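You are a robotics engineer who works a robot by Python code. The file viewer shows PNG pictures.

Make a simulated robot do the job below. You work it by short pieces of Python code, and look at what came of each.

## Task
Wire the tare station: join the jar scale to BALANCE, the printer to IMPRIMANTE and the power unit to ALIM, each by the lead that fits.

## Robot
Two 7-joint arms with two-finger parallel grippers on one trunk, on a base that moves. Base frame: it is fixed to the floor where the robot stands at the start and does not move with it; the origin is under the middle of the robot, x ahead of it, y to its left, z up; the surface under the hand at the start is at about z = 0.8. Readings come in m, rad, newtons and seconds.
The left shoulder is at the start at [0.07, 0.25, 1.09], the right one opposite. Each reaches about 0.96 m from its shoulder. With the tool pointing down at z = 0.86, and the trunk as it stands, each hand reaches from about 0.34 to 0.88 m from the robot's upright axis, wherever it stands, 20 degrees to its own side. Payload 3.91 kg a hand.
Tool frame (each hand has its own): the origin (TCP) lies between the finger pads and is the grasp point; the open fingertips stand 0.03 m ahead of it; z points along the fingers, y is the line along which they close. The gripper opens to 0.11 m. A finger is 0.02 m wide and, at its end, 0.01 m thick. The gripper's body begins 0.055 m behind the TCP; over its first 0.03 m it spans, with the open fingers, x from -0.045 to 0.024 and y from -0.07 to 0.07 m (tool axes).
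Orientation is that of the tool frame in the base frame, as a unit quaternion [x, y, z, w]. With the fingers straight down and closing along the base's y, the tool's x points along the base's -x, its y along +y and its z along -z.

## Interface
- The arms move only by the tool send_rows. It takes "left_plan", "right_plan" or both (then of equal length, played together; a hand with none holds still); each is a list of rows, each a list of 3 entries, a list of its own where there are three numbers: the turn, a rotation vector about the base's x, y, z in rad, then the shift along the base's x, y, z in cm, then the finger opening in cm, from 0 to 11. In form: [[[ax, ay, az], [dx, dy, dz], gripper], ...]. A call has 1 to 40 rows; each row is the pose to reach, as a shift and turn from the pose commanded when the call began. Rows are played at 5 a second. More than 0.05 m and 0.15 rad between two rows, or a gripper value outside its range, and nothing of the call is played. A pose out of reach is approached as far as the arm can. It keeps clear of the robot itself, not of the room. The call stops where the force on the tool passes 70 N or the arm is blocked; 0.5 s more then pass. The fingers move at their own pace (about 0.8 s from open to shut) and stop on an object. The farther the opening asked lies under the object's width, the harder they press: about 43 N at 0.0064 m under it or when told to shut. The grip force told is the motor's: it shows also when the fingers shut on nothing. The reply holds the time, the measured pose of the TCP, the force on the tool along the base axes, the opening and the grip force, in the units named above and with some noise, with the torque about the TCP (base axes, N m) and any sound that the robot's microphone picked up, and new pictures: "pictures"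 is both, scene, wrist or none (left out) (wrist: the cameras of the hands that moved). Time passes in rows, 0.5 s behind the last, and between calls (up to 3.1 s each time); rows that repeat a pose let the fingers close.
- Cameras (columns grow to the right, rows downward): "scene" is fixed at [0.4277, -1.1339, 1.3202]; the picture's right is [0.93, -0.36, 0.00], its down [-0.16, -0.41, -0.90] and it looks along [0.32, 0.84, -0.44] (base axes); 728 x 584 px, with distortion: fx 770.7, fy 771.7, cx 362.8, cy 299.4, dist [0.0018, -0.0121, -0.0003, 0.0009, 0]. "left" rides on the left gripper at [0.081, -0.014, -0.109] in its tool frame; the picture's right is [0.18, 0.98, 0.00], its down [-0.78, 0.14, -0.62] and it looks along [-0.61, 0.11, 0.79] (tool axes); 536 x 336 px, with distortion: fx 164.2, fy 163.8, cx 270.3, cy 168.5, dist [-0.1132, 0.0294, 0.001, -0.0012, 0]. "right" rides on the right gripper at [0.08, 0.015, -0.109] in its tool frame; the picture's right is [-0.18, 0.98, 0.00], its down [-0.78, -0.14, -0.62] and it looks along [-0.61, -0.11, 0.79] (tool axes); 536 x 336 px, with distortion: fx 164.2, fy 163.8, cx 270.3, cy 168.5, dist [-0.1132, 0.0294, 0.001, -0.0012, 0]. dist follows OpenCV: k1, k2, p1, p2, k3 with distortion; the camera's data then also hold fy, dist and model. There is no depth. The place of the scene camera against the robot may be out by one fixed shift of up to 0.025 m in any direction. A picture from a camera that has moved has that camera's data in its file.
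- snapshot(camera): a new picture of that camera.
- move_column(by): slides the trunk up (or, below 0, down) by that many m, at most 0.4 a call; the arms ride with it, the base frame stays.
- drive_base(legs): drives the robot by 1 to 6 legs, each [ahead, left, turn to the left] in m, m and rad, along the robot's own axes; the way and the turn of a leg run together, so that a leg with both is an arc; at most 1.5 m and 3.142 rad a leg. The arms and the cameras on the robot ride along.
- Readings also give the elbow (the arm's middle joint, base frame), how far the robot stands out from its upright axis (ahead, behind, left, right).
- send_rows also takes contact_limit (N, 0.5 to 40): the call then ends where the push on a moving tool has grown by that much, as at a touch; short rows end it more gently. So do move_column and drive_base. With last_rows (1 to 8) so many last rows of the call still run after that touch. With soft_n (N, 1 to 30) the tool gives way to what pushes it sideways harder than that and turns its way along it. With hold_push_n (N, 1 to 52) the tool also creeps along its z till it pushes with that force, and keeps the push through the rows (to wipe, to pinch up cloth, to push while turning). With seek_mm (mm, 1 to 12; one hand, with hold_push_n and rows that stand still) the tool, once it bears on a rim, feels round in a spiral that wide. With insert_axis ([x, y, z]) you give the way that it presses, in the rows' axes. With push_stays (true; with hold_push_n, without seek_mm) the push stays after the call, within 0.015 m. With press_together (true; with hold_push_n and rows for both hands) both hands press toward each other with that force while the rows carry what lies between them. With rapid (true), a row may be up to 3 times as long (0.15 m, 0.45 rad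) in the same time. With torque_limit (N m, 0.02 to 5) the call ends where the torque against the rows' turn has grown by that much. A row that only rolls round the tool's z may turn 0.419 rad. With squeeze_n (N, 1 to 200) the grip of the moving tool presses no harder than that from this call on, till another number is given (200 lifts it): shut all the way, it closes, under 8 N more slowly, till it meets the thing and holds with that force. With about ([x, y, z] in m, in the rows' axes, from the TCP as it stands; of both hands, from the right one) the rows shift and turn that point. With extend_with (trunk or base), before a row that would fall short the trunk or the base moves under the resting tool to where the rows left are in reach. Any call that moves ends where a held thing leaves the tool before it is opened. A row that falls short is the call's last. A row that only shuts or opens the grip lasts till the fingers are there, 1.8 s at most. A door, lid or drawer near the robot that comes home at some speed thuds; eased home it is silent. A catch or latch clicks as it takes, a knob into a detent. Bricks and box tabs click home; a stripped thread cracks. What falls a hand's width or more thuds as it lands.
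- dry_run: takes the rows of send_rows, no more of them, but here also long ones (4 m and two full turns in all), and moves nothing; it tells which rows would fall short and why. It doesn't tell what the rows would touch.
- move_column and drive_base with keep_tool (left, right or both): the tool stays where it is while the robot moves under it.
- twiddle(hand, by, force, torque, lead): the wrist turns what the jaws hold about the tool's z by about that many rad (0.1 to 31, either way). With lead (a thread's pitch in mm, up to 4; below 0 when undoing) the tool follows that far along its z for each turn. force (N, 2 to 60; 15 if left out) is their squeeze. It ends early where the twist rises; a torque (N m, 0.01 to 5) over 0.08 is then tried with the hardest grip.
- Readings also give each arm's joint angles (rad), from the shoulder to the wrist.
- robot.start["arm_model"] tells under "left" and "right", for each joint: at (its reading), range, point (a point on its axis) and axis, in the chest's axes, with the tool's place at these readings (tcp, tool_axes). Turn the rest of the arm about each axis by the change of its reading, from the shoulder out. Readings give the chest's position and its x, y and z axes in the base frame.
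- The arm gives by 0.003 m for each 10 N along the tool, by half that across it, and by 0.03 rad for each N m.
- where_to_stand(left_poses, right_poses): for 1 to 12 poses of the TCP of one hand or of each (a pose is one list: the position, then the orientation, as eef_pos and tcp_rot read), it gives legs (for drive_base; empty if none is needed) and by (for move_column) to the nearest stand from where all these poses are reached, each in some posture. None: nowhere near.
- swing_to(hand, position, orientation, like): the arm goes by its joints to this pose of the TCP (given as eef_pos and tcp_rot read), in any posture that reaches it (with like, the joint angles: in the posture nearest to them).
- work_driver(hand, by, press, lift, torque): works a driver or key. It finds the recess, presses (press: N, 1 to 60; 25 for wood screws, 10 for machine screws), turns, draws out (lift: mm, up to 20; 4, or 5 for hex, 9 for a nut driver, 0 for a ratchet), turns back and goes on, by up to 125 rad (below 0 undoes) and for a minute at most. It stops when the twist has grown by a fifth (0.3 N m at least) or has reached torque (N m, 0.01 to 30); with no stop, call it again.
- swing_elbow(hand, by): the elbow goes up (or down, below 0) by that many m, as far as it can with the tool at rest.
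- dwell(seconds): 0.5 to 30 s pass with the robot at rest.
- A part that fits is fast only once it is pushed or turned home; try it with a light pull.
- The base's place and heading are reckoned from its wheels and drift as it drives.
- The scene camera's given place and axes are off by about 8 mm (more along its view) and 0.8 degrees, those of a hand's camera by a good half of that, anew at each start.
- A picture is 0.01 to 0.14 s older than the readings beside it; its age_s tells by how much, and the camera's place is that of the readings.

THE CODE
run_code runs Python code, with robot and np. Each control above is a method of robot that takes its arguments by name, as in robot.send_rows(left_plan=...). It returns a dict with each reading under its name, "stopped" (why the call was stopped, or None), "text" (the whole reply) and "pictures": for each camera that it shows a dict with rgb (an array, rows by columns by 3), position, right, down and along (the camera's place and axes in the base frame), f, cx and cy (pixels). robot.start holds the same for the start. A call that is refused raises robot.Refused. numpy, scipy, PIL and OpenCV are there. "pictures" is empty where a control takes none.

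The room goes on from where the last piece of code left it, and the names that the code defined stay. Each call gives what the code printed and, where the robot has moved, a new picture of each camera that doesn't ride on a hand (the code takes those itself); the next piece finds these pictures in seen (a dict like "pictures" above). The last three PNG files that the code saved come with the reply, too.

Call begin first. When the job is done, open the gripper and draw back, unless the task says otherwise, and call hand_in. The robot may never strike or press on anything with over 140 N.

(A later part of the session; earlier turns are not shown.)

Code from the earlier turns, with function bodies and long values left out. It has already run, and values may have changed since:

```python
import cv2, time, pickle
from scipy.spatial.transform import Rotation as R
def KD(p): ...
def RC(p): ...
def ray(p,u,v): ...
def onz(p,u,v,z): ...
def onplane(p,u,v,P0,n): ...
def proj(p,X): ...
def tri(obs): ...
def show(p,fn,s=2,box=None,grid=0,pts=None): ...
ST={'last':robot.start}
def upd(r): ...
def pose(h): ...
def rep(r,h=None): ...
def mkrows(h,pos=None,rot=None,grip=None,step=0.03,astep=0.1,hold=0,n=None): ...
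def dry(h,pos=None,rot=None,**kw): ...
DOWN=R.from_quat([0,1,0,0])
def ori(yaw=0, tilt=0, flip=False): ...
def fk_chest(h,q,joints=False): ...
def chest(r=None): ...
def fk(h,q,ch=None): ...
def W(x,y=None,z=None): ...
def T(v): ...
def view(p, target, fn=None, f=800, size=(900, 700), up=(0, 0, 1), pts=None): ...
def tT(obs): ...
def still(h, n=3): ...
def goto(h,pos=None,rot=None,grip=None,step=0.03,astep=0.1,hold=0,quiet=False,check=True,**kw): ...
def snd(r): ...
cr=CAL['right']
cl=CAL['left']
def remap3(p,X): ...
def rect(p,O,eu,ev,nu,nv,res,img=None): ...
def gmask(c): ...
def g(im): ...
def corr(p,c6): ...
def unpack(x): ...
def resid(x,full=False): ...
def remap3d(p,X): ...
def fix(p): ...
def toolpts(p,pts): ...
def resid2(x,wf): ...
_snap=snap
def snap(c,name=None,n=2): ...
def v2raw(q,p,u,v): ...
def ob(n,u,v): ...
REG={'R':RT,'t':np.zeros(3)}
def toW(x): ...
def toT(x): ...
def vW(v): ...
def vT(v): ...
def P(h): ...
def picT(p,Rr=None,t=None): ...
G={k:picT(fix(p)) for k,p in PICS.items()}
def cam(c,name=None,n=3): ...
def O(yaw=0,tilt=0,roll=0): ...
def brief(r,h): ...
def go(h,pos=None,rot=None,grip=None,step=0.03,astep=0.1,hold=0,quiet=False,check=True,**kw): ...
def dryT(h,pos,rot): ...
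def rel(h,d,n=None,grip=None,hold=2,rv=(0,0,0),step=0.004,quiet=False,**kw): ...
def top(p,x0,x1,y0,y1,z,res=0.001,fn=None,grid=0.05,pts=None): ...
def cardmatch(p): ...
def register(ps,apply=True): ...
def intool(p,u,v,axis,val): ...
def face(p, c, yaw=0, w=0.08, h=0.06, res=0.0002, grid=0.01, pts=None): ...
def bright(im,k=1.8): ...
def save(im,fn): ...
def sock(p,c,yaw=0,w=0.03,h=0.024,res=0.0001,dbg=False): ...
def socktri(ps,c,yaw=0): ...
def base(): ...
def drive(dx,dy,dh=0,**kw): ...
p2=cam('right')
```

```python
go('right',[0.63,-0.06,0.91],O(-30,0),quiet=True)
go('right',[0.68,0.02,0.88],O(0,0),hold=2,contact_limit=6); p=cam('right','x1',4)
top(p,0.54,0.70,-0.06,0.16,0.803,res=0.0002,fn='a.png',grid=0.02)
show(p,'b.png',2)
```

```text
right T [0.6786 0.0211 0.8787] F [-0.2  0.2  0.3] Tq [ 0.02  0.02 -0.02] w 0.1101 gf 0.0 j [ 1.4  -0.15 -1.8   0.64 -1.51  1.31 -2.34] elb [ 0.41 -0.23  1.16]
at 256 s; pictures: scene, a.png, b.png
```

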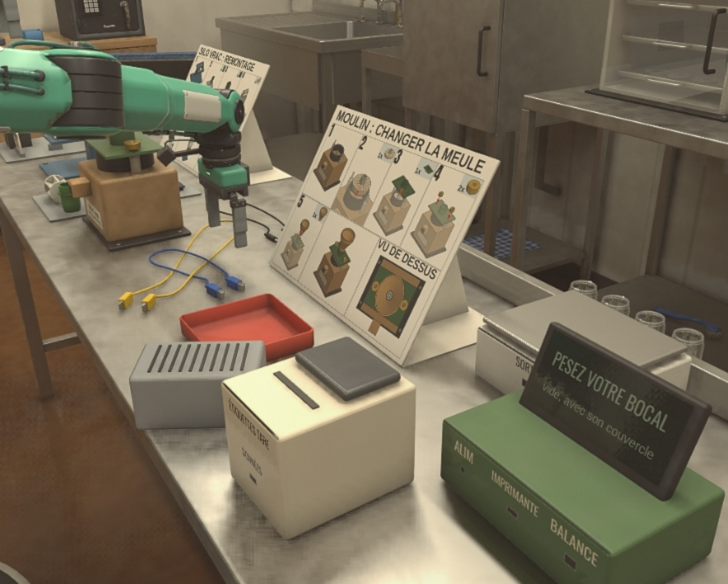

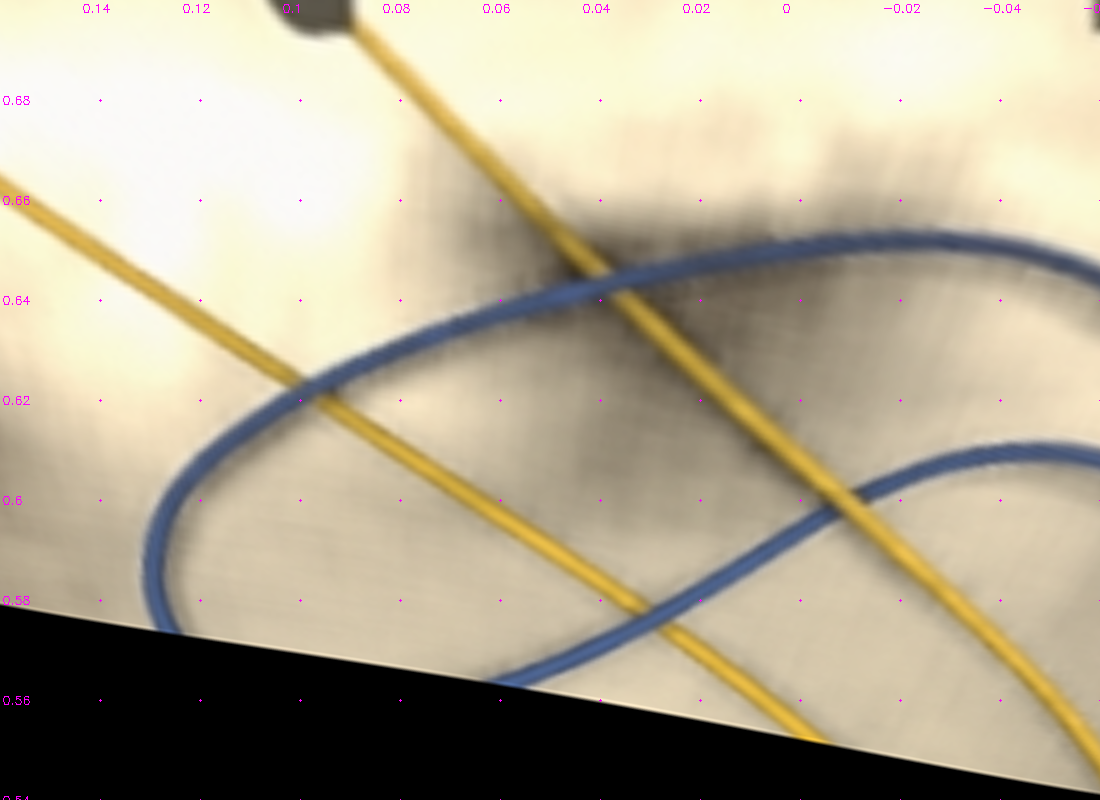

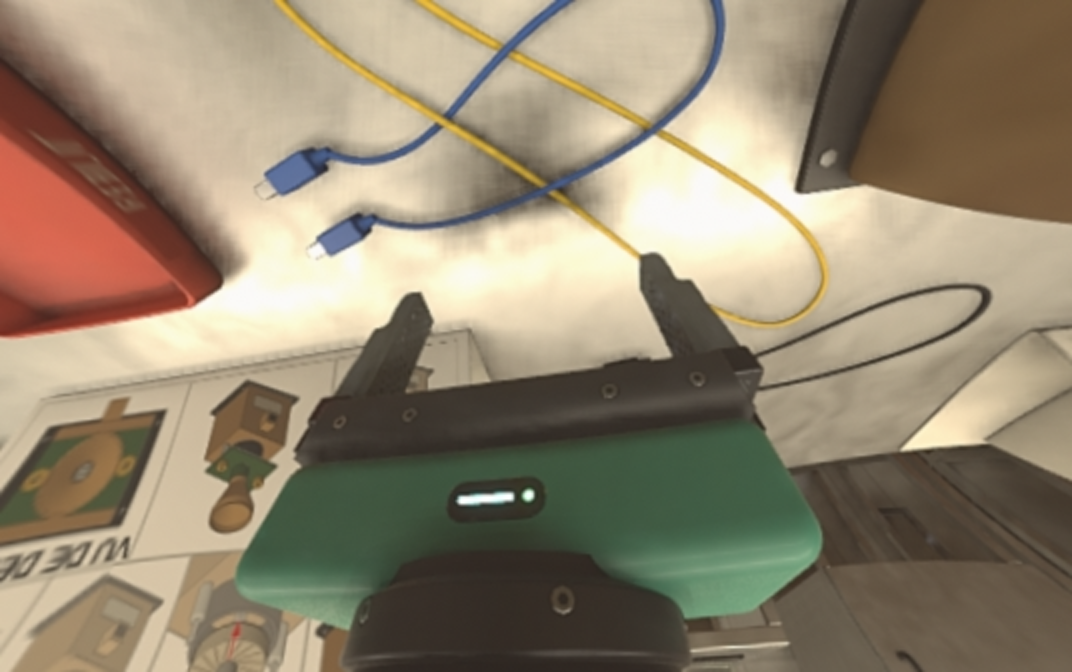

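```python
def fine(h,pos,rot,tol=0.0006,atol=0.005,it=4,grip=None,**kw):
    for i in range(it):
        r=go(h,pos,rot,grip=grip,hold=2,quiet=True,check=(i==0),step=0.012,**kw)
        p,q=P(h)
        if r['stopped'] or (np.linalg.norm(p-pos)<tol and (q*rot.inv()).magnitude()<atol): break
    print('fine',h,'d mm',np.round((p-pos)*1000,1),'drot deg',np.round(np.degrees((q*rot.inv()).as_rotvec()),2),'F',np.round(vT(r.get(h+'_mean force',r[h+'_wrist_force'])),1),'it',i+1)
    return r
def hd(a): return np.array([np.cos(np.radians(a)),np.sin(np.radians(a)),0])
go('right',[0.64,-0.07,0.93],O(-50,0),quiet=True)
Hc=np.array([0.56,-0.02,1.0])
dryT('right',Hc+[0.026,-0.017,0.017],O(0,0,45))
dryT('left',Hc+[-0.007,0.014,0.014],O(0,20,-45))
print(P('left'),ST['last']['left_joint angles'])
pc=np.array([0.6428,-0.0872,0]); ph=-77.6
tgt=pc+hd(ph)*0.0265
fine('right',tgt+[0,0,0.856],O(ph,0),grip=3)
p=cam('right','bp1',4)
def boxpts(c,r,dims):
    return np.array(c)+r.apply(np.array([[a,b,cc] for a in(-.5,.5) for b in(-.5,.5) for cc in(-.5,.5)])*dims)
def fingerpts(p,w):
    return p['tcp'][0]+p['tcp'][1].apply([[sx*0.01,sy*w/2,0.03] for sx in (-1,1) for sy in (-1,1)])
Rz=lambda a:R.from_euler('z',a,degrees=True)
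pts=np.vstack([boxpts(pc+[0,0,0.8078],Rz(ph),[0.028,0.0135,0.0155]),fingerpts(p,0.03)])
view(p,pc+[0,-0.015,0.812],'a.png',f=1500,up=hd(ph),pts=pts)
```

```text
every row is in reach
every row is in reach
(array([0.438 , 0.379 , 1.2009]), Rotation.from_matrix(array([[-1.    , -0.0024,  0.0033],
                            [-0.0024,  1.    , -0.0083],
                            [-0.0032, -0.0083, -1.    ]]))) [2.403, 1.271, -2.126, 1.929, -1.271, 1.716, -2.527]
fine right d mm [-0.5 -0.   1.1] drot deg [-0.08  0.08  0.03] F [ 0.1  0.  -0. ] it 4
at 263 s; pictures: scene, a.png
```

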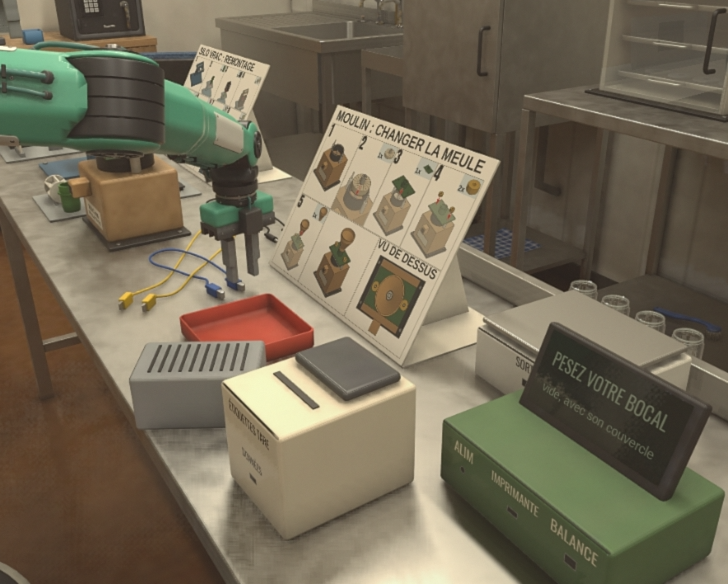

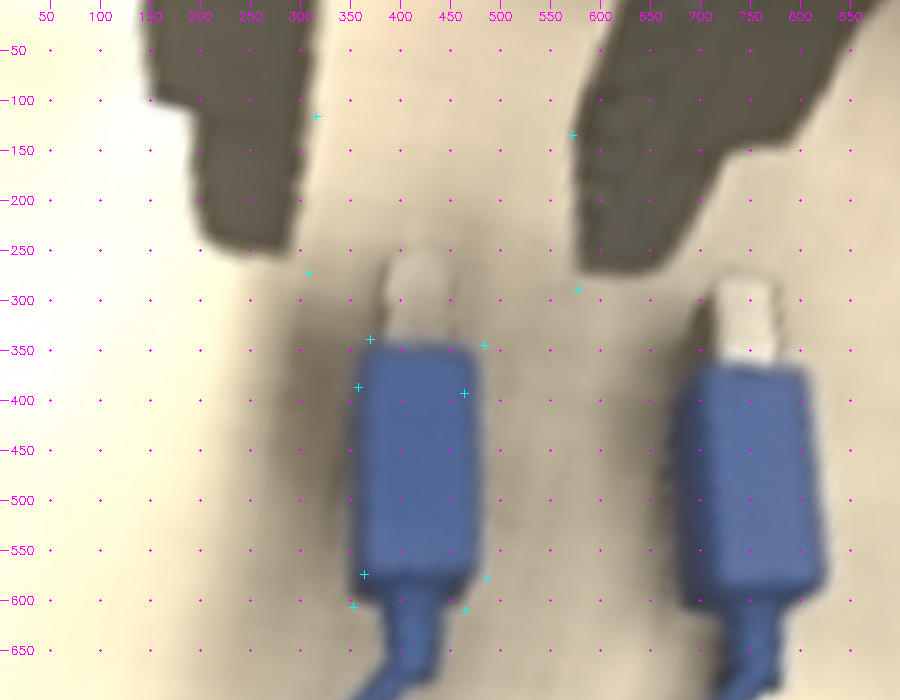

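```python
r=rel('right',list(-hd(ph)*0.0012+[0,0,-0.017]),step=0.004,hold=1,contact_limit=4)
r=rel('right',[0,0,-0.016],step=0.001,hold=1,contact_limit=3)
ZT=P('right')[0][2]; print('touch z',ZT)
p=cam('right'); 
pts=np.vstack([boxpts(pc+[0,0,0.8078],Rz(ph),[0.028,0.0135,0.0155]),fingerpts(p,0.03)])
view(p,pc+[0,-0.015,0.812],'a.png',f=1500,up=hd(ph),pts=pts)
```

```text
right T [ 0.6493 -0.1131  0.8399] F [ 0.2 -0.9  0.1] Tq [-0.03 -0.01  0.02] w 0.0301 gf 0.1 j [ 1.4   0.22 -1.87  1.09 -1.56  1.19 -0.89] elb [ 0.42 -0.37  1.17]
right T [ 0.6489 -0.1137  0.8295] F [0.3 0.1 0.4] Tq [ 0.03 -0.01  0.01] w 0.0301 gf 0.1 j [ 1.39  0.21 -1.88  1.07 -1.57  1.18 -0.9 ] elb [ 0.42 -0.37  1.16]
STOPPED stopped in row 14 (right hand): the force on the tool changed by as much as was asked; the commanded pose now lies on the row's line, as far along as the tool got
touch z 0.8295
at 268 s; pictures: scene, a.png
```

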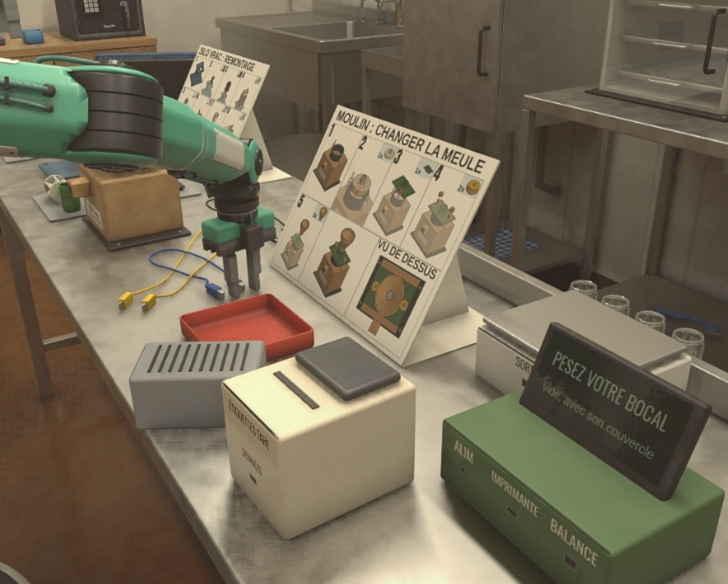

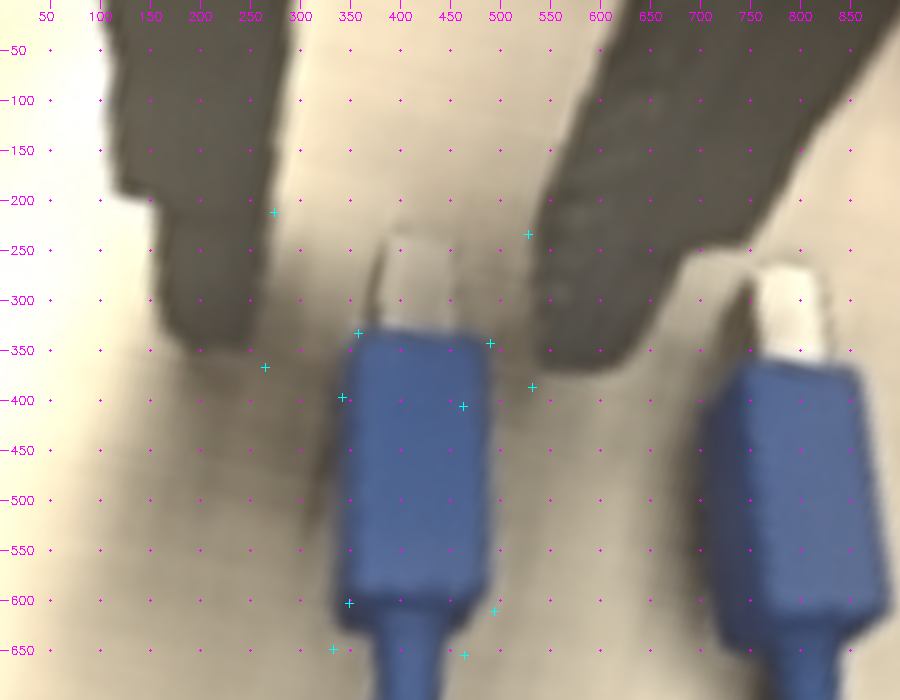

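```python
r=rel('right',list(-hd(ph)*0.0015+[0,0,0.003]),step=0.002,hold=2)
r=rel('right',[0,0,0],grip=0,hold=5,squeeze_n=25)
pk=P('right'); print(pk[0])
p=cam('right'); view(p,pc+[0,-0.015,0.812],'a.png',f=1500,up=hd(ph))
r=rel('right',[0,0,0.04],step=0.006,hold=2)
p=cam('right'); show(p,'b.png',2)
```

```text
right T [ 0.6481 -0.1123  0.8324] F [ 0.3 -0.3 -0.2] Tq [ 0.02  0.03 -0.04] w 0.0301 gf 0.0 j [ 1.4   0.21 -1.88  1.08 -1.57  1.19 -0.89] elb [ 0.42 -0.37  1.16]
right T [ 0.6479 -0.1117  0.8324] F [0.1 0.  0.2] Tq [-0.01 -0.01 -0.01] w 0.007 gf 32.6 j [ 1.39  0.21 -1.88  1.08 -1.57  1.18 -0.89] elb [ 0.41 -0.37  1.16]
[ 0.6479 -0.1117  0.8324]
right T [ 0.6483 -0.1122  0.8725] F [0.1 0.4 0.2] Tq [-0.02  0.01  0.  ] w 0.007 gf 31.7 j [ 1.45  0.24 -1.86  1.14 -1.55  1.24 -0.87] elb [ 0.42 -0.38  1.19]
at 273 s; pictures: scene, a.png, b.png
```

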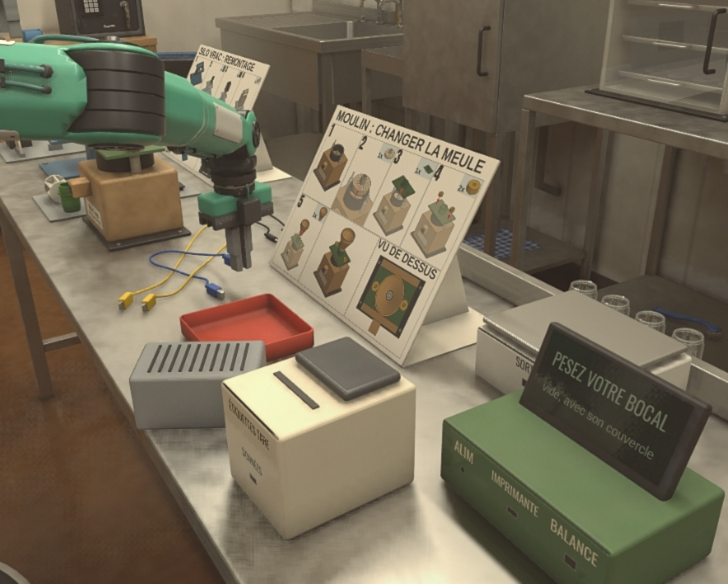

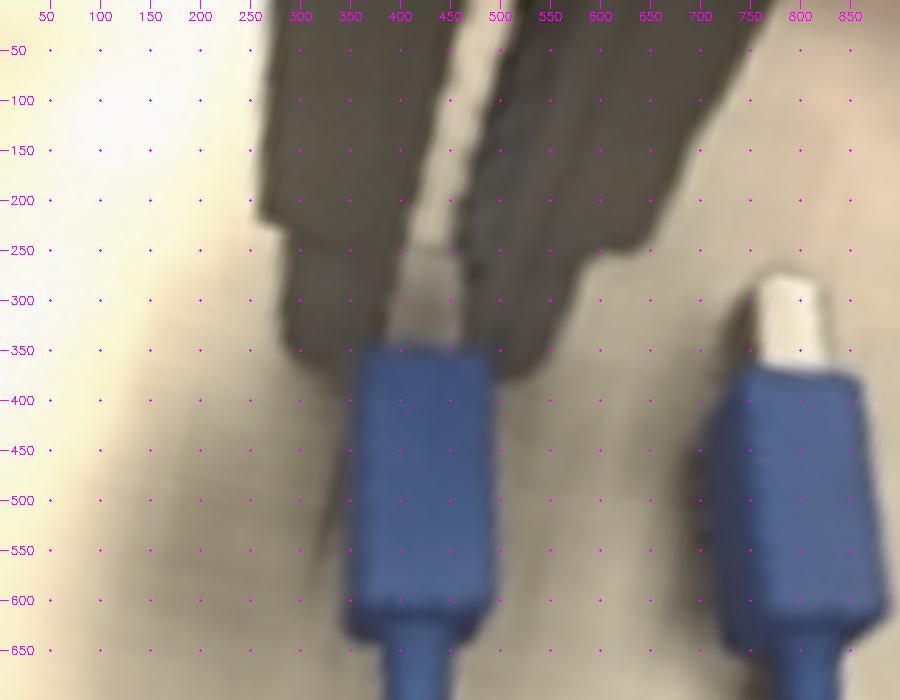

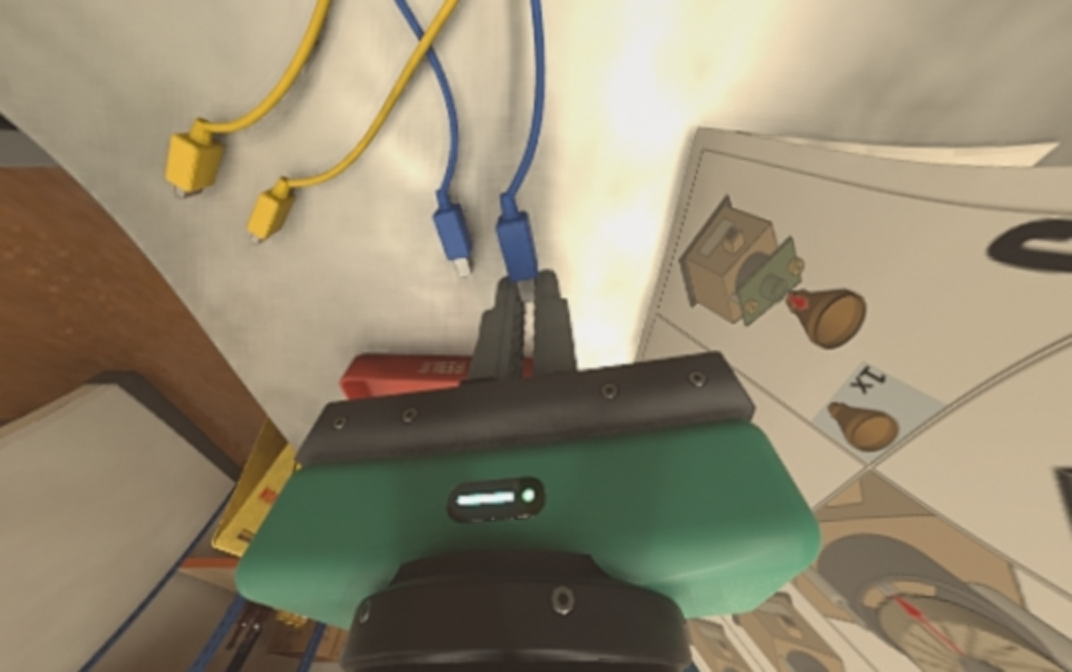

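```python
def plugframe(h,roll=0): return Rz(h)*R.from_euler('x',roll,degrees=True)
HOLD={'right':(np.array([0.0245,0,0.0246]),DOWN.inv())}   # plug centre and plug frame in tool
def plugpose(h,tp=None):
    p,r=tp or P(h); return p+r.apply(HOLD[h][0]),r*HOLD[h][1]
def toolfor(h,c,Rp):
    r=Rp*HOLD[h][1].inv(); return np.array(c)-r.apply(HOLD[h][0]),r
go('right',*toolfor('right',[0.63,-0.05,0.94],plugframe(-60,0)),step=0.012,astep=0.06,quiet=True)
Hc=np.array([0.60,0.0,0.98])
go('right',*toolfor('right',Hc,plugframe(0,45)),step=0.012,astep=0.06,hold=2)
TILT=25
def takepose(c,Rp,tilt=TILT,back=0.0035,d=0.018,stand=0.0,side=-90):
    r=Rp*R.from_euler('x',side,degrees=True)*ori(0,tilt)
    return c-Rp.apply([back,0,0])-r.apply([0,0,d+stand]),r
c,Rp=plugpose('right'); print(c)
go('left',[0.47,0.15,1.17],O(0,20,-30),grip=4.5,quiet=True)
go('left',*takepose(c,Rp,stand=0.05),hold=2)
pl=cam('left','h1l');pr=cam('right','h1r')
BD=np.array([0.028,0.0135,0.0155])
show(pl,'a.png',2)
save(np.hstack([show(view(q,c,f=1200,size=(600,600),up=Rp.apply([1,0,0])),'t.png',1,pts=proj(view(q,c,f=1200,size=(600,600),up=Rp.apply([1,0,0])),boxpts(c,Rp,BD))) for q in (pl,pr)]),'b.png')
import os; os.remove('t.png')
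```

```text
right T [ 0.624  -0.0173  0.9975] F [-0.1  0.   0.3] Tq [ 0.05 -0.02 -0.02] w 0.007 gf 32.2 j [ 1.3   0.4  -1.43  1.37 -1.28  0.94 -2.37] elb [ 0.39 -0.44  1.14]
[0.5994 0.0001 0.9803]
left T [0.5678 0.0425 1.0241] F [ 0.3 -0.1 -0. ] Tq [0.06 0.02 0.02] w 0.0449 gf 0.1 j [ 1.76  0.78 -2.06  1.94 -1.89  0.34 -1.57] elb [0.32 0.46 1.29]
at 284 s; pictures: scene, a.png, b.png
```

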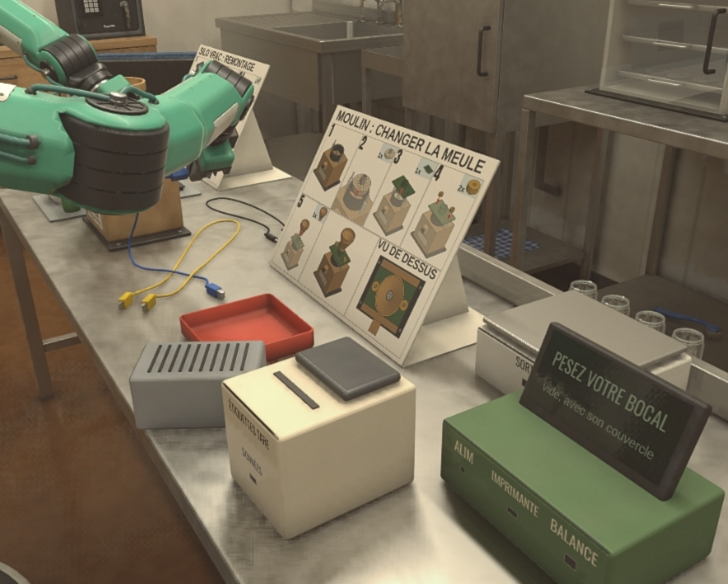

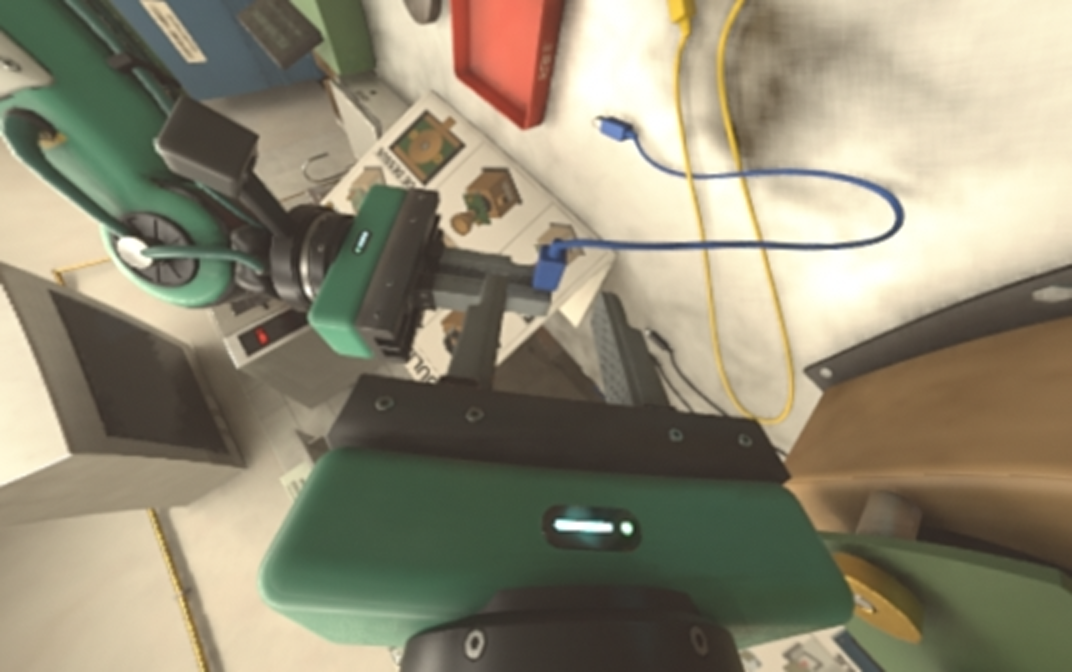

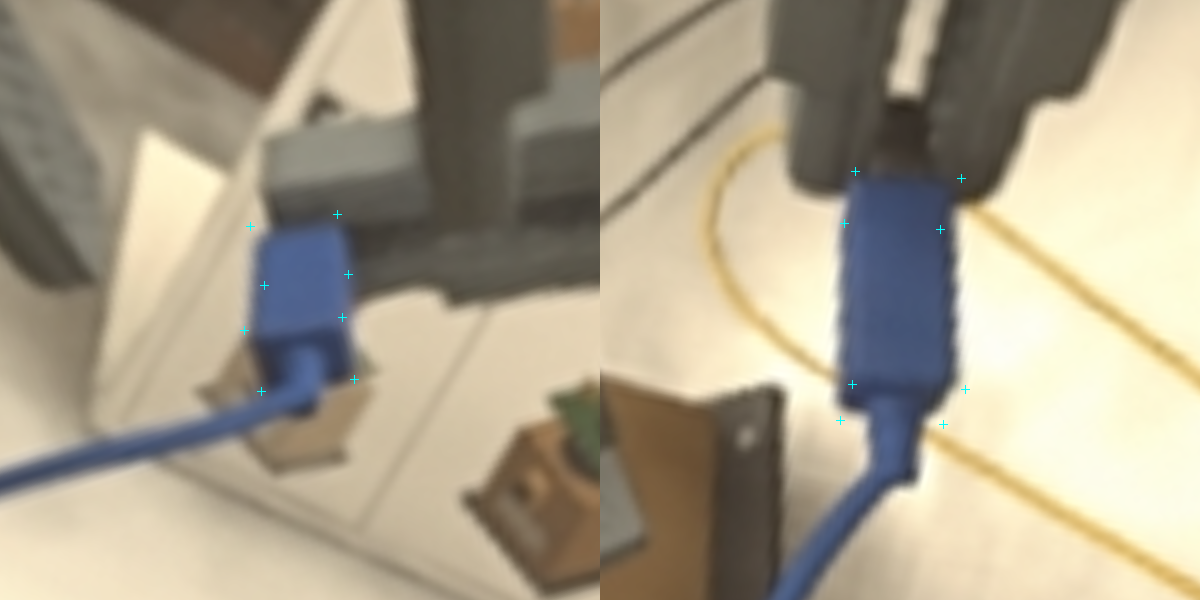

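```python
def duo(c,Rp,dims,fn,names=('left','right'),f=1200,extra=None):
    out=[]
    for nme in names:
        q=cam(nme) if isinstance(nme,str) else nme
        v=view(q,c,f=f,size=(600,600),up=Rp.apply([1,0,0]) if abs((q['position']-c)@Rp.apply([1,0,0]))<0.97*np.linalg.norm(q['position']-c) else (0,0,1))
        im=v['rgb'].copy(); pts=boxpts(c,Rp,dims)
        if extra is not None: pts=np.vstack([pts,extra])
        for u,w in proj(v,pts): cv2.drawMarker(im,(int(round(u)),int(round(w))),(0,255,255),cv2.MARKER_CROSS,9,1)
        out.append(im)
    save(np.hstack(out),fn)
go('left',*takepose(c,Rp,stand=0.02),grip=3.5,hold=1,contact_limit=4,quiet=True)
go('left',*takepose(c,Rp),hold=1,contact_limit=3,step=0.004,quiet=True)
fine('left',*takepose(c,Rp),it=2)
c,Rp=plugpose('right')
duo(c,Rp,BD,'a.png')
brief(ST['last'],'right')
```

```text
fine left d mm [-0.5  1.4  0.1] drot deg [ 0.13  0.   -0.15] F [ 0.1 -0.1 -0.1] it 2
right T [ 0.6226 -0.0184  0.9964] F [-0.1 -0.3 -0.6] Tq [ 0.03 -0.01  0.01] w 0.007 gf 32.2 j [ 1.31  0.4  -1.43  1.37 -1.28  0.94 -2.37] elb [ 0.39 -0.45  1.14]
at 289 s; pictures: scene, a.png
```

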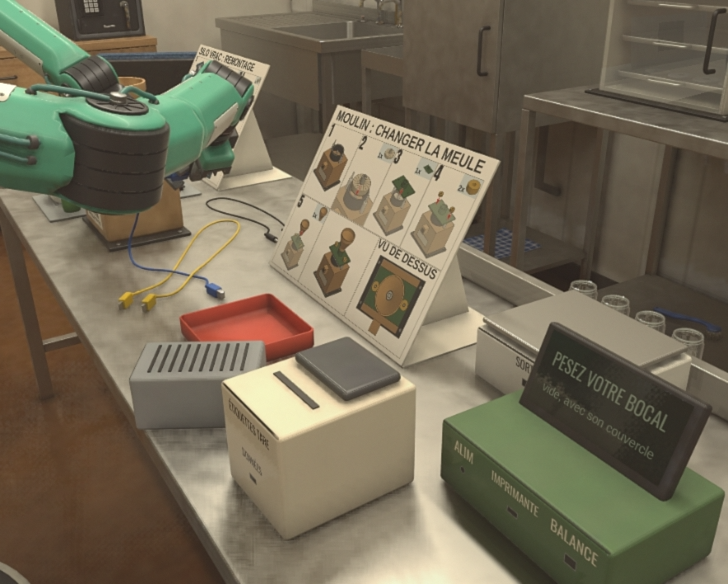

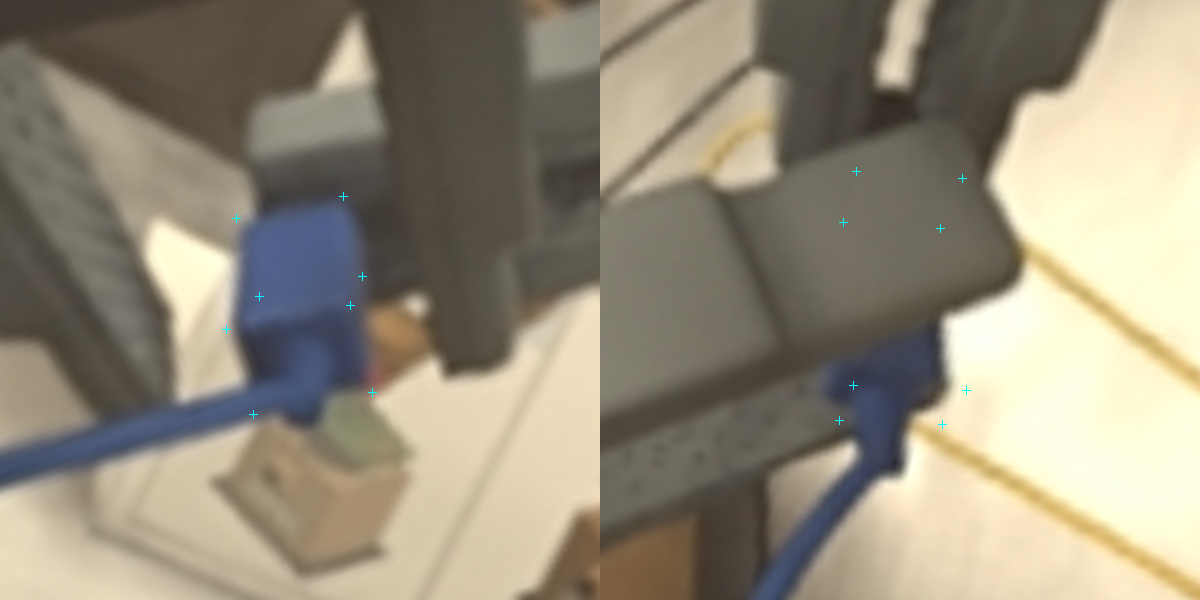

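```python
MOUNT={}
for h,ps in (('left',cl),('right',cr)):
    a=[p['tcp'][1].inv().apply(p['position']-p['tcp'][0]) for p in ps]; b=R.concatenate([p['tcp'][1].inv()*R.from_matrix(RC(p).T) for p in ps])
    MOUNT[h]=(np.median(a,0),b.mean()); print(MOUNT[h][0],np.std(a,0),(b*b.mean().inv()).magnitude().round(4))
def snap(c,name=None,n=2):
    p=_snap(c,None,n)
    if c!='scene':
        r=R.from_matrix(RC(p).T)*MOUNT[c][1].inv(); p['tcp']=(p['position']-r.apply(MOUNT[c][0]),r)
    return fix(p)
r=rel('left',[0,0,0],grip=0,hold=6,squeeze_n=200); brief(r,'right')
c,Rp=plugpose('right'); lp,lr=P('left')
HOLD['left']=(lr.inv().apply(c-lp),lr.inv()*Rp*R.from_euler('x',-90,degrees=True))
print(HOLD['left'][0],(HOLD['left'][1]*ori(0,TILT)).as_rotvec())
```

```text
[ 0.0813 -0.0147 -0.1097] [0.0007 0.0006 0.0008] [0.0033 0.0025 0.0019 0.0012 0.0035 0.0031 0.0025 0.0023 0.0012 0.0016 0.0035 0.0007]
[ 0.0804  0.015  -0.1096] [0.0009 0.001  0.0007] [0.0032 0.0025 0.0013 0.0032 0.0006 0.002  0.0024 0.0032 0.0023 0.0018 0.0005 0.0028]
left T [0.5882 0.0128 0.9933] F [-0.2 -1.2  1.1] Tq [-0.03 -0.04 -0.06] w 0.0146 gf 43.1 j [ 1.66  0.69 -2.03  1.84 -1.96  0.32 -1.54] elb [0.34 0.43 1.26]
right T [ 0.6227 -0.018   0.9959] F [ 0.2  1.1 -1.2] Tq [ 0.   -0.03 -0.02] w 0.007 gf 32.5 j [ 1.3   0.4  -1.43  1.37 -1.28  0.94 -2.37] elb [ 0.39 -0.44  1.14]
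[-0.0008  0.0008  0.0221] [-0.002  -0.0043 -0.0009]
at 291 s; pictures: scene
```

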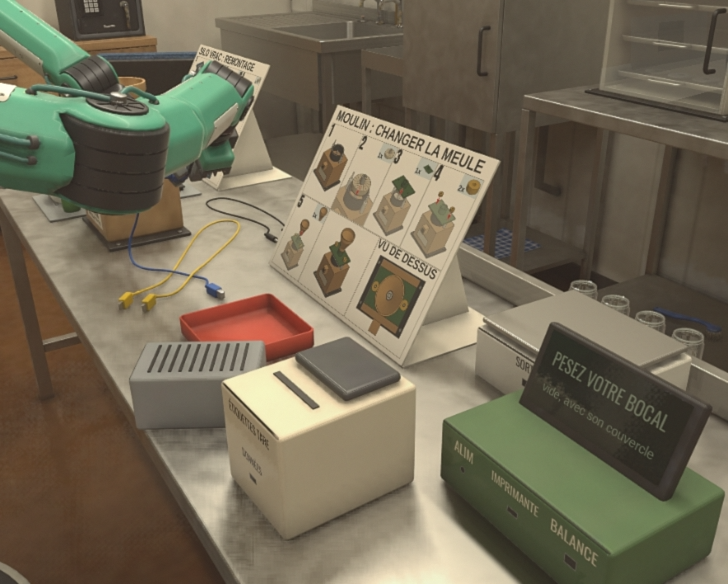

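```python
r=rel('right',[0,0,0],grip=3,hold=3)
rp,rr=P('right')
r=rel('right',list(rr.apply([-0.01,0,-0.05])),step=0.008)
r=upd(robot.dwell(seconds=0.5))
pl=cam('left','h1l');pr=cam('right','h1r')
c,Rp=plugpose('left',pl['tcp']); print(c)
BD2=np.array([0.028,0.0155,0.0135])
duo(c,Rp,BD2,'a.png',(pl,pr),extra=boxpts(c+Rp.apply([0.0205,0,0]),Rp,[0.013,0.0117,0.008])[4:],f=1500)
```

```text
right T [ 0.6225 -0.019   0.9963] F [ 0.1  0.3 -0.3] Tq [-0.04  0.02 -0.02] w 0.0301 gf 0.1 j [ 1.31  0.41 -1.43  1.37 -1.28  0.94 -2.37] elb [ 0.39 -0.44  1.14]
right T [ 0.6353 -0.0555  1.032 ] F [-0.5 -0.2 -0.1] Tq [ 0.    0.01 -0.02] w 0.0301 gf 0.0 j [ 1.34  0.46 -1.39  1.38 -1.24  1.02 -2.4 ] elb [ 0.39 -0.47  1.16]
[0.5984 0.0001 0.9764]
at 295 s; pictures: scene, a.png
```

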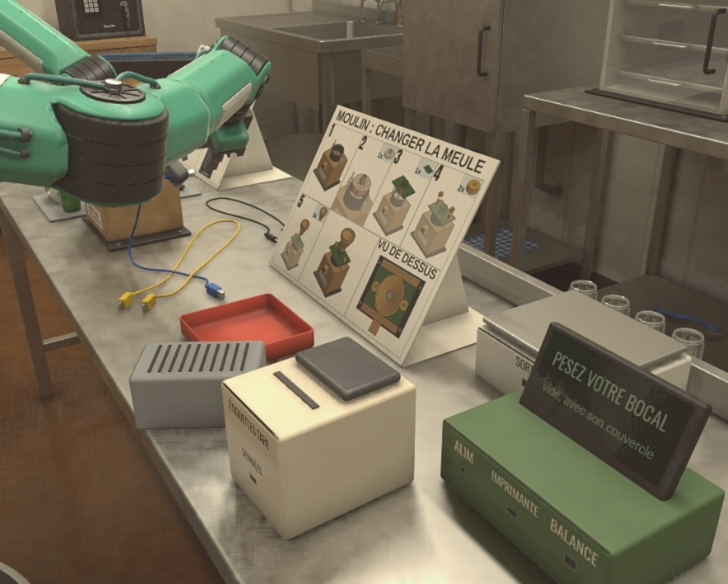

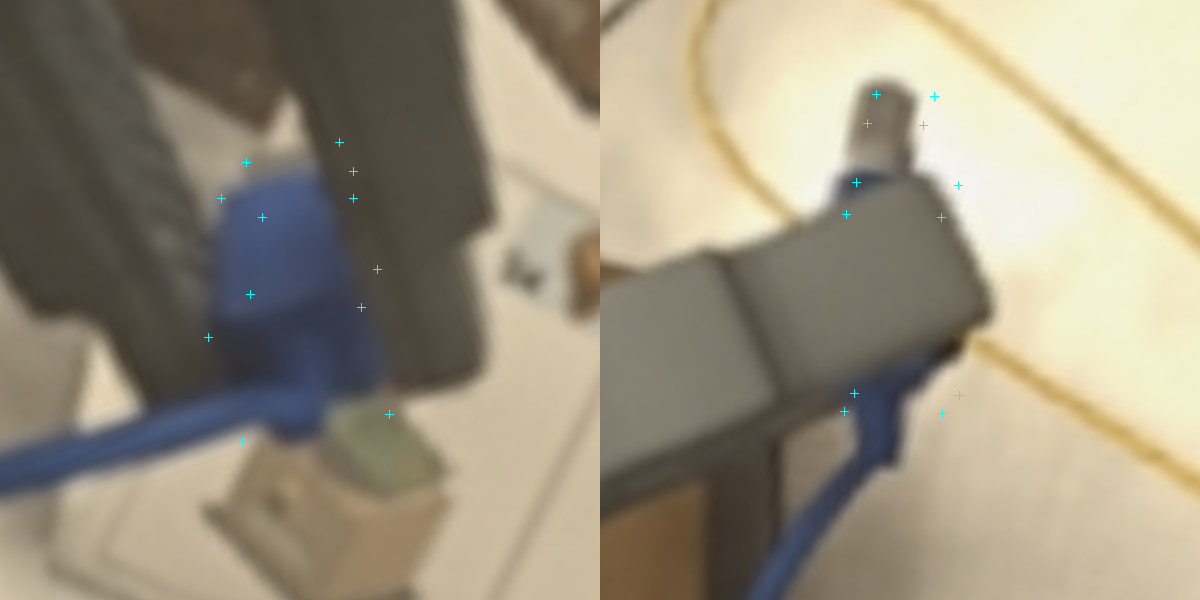

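```python
print('funnel',tri([(G['s0'],114,84),(G['l0'],355,100),(G['l1'],430,149)]))
go('right',[0.66,-0.10,1.04],O(30,10,30),quiet=True)
go('left',*toolfor('left',[0.58,0.02,0.98],plugframe(0,0)),step=0.012,astep=0.06,hold=2)
go('right',[0.605,-0.06,0.99],O(60,35,0),hold=2,grip=8)
r=upd(robot.dwell(seconds=0.5))
pl=cam('left','h2l');pr=cam('right','h2r')
c,Rp=plugpose('left',pl['tcp']); print(c)
duo(c,Rp,BD2,'a.png',(pl,pr),extra=boxpts(c+Rp.apply([0.0205,0,0]),Rp,[0.013,0.0117,0.008])[4:],f=1500)
show(pr,'b.png',2)
```

```text
funnel (array([0.5829, 0.2974, 1.0784]), [array([-2.2,  1.9]), array([-2.9, -0.1]), array([0.8, 2.3])])
left T [0.5695 0.0179 0.9966] F [-0. -0.  0.] Tq [ 0.02 -0.01 -0.02] w 0.0146 gf 42.7 j [ 1.92  0.36 -2.2   1.85 -1.88  0.96 -1.54] elb [0.38 0.32 1.36]
right T [ 0.6056 -0.06    0.9927] F [-0.   0.5 -0.1] Tq [-0.01  0.02 -0.05] w 0.0806 gf 0.0 j [ 1.44  0.51 -1.63  1.66 -1.78  0.85 -2.99] elb [ 0.38 -0.48  1.19]
[0.5801 0.0189 0.977 ]
at 303 s; pictures: scene, a.png, b.png
```

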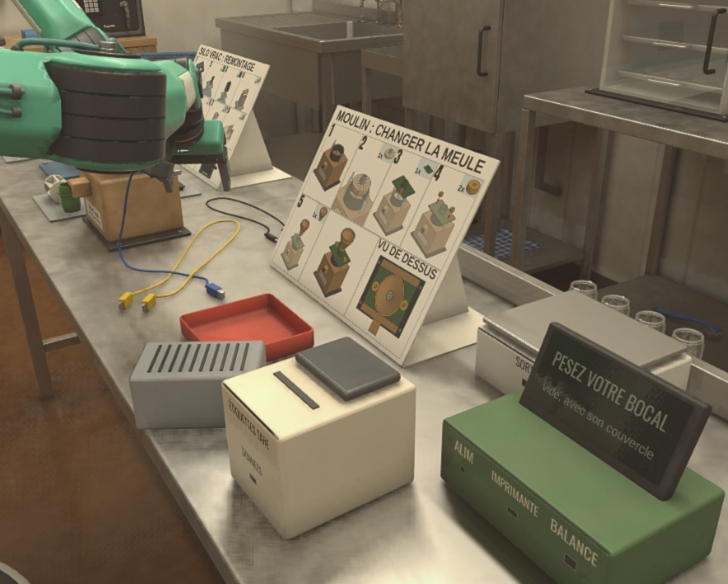

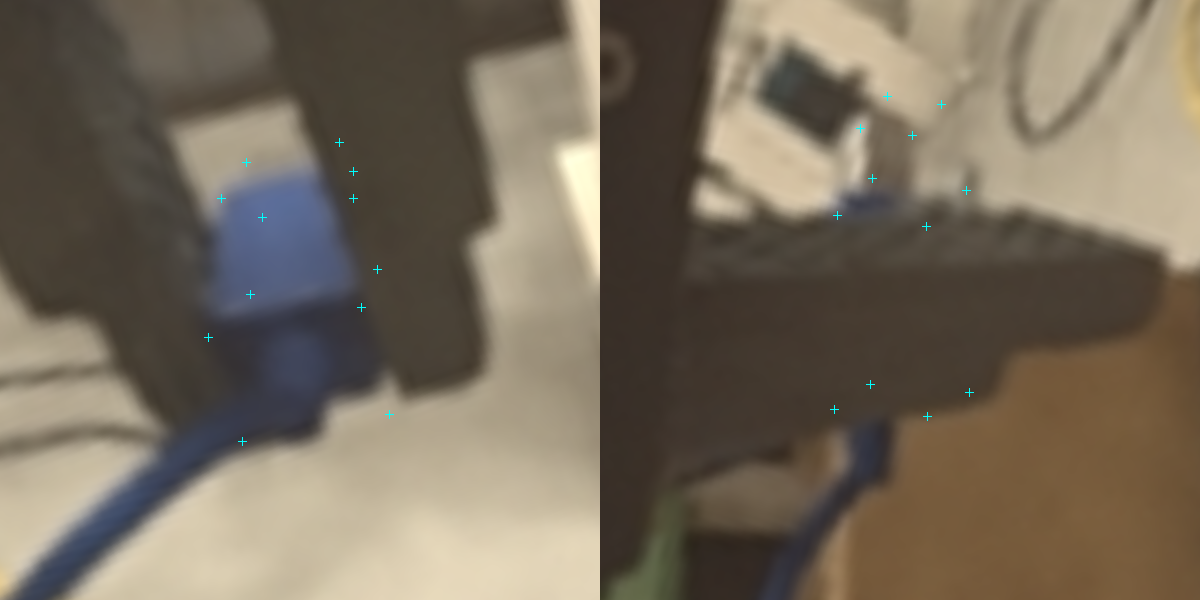

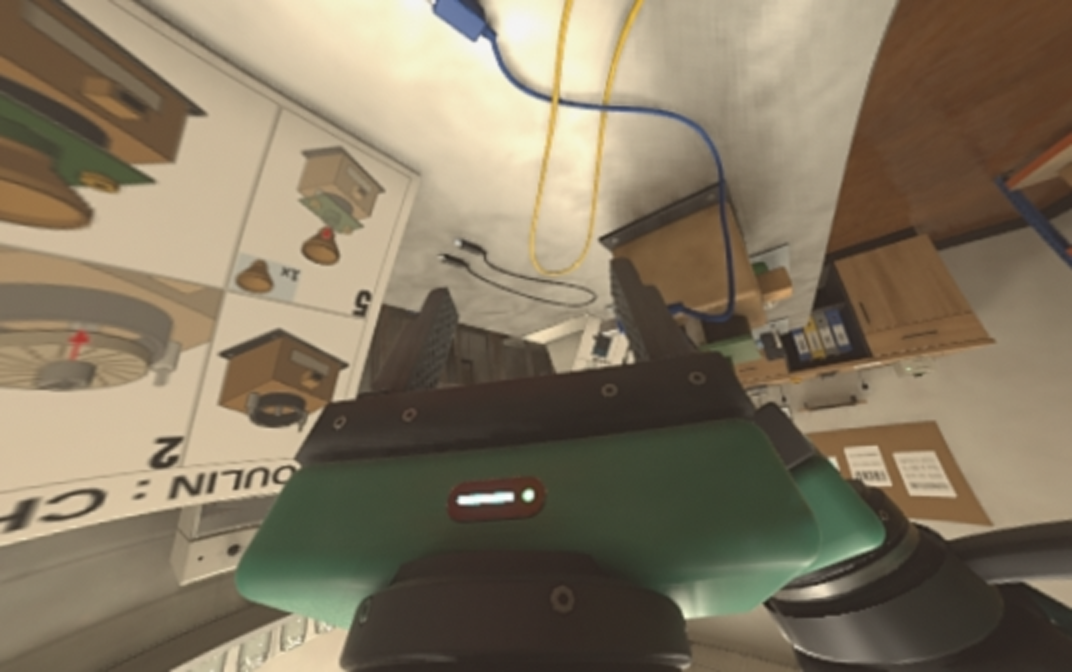

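```python
go('right',[0.585,-0.065,1.025],O(62,40,0),hold=2,grip=11)
r=upd(robot.dwell(seconds=0.5))
pl=cam('left','h2l');pr=cam('right','h2r',5)
def sideview(pl,pr,h='left',fn='a.png',yoffs=(0.0,),res=0.0001,w=0.09):
    # right picture mapped into the holding hand's plug frame: x to the right, z up, at given lateral offsets
    c,Rp=plugpose(h,pl['tcp']); out=[]
    for yo in yoffs:
        n=int(w/res); m=int(0.06/res)
        O0=c+Rp.apply([-w/2+0.005,yo,0.03]); im=np.ascontiguousarray(bright(rect(pr,O0,Rp.apply([1,0,0]),Rp.apply([0,0,-1]),n,m,res),1.3))
        def px(X):
            l=Rp.inv().apply(X-O0); return (int(round(l[0]/res)),int(round(-l[2]/res)))
        tp,tr=pl['tcp']
        cv2.polylines(im,[np.array([px(tp+tr.apply(v)) for v in ([.01,0,-.03],[.01,0,.03],[-.01,0,.03],[-.01,0,-.03])])],False,(255,0,0),1)
        bd,nd=DIM
        for cc,dd in ((0,bd),(bd[0]/2+nd[0]/2,nd)):
            cv2.polylines(im,[np.array([px(c+Rp.apply([cc+a*dd[0]/2,0,b*dd[2]/2])) for a,b in((-1,-1),(-1,1),(1,1),(1,-1))])],True,(0,255,255),1)
        out.append(im)
    save(np.vstack(out),fn)
DIM=(BD2,np.array([0.013,0.0117,0.008]))
sideview(pl,pr,yoffs=(-0.0058,-0.0173))
show(pr,'b.png',2)
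```

```text
right T [ 0.5861 -0.0651  1.0226] F [ 3.8 -3.9 -5.6] Tq [-0.12 -0.28  0.12] w 0.1092 gf 0.0 j [ 1.45  0.58 -1.6   1.77 -1.81  0.81 -2.98] elb [ 0.37 -0.51  1.2 ]
at 304 s; pictures: scene, a.png, b.png
```

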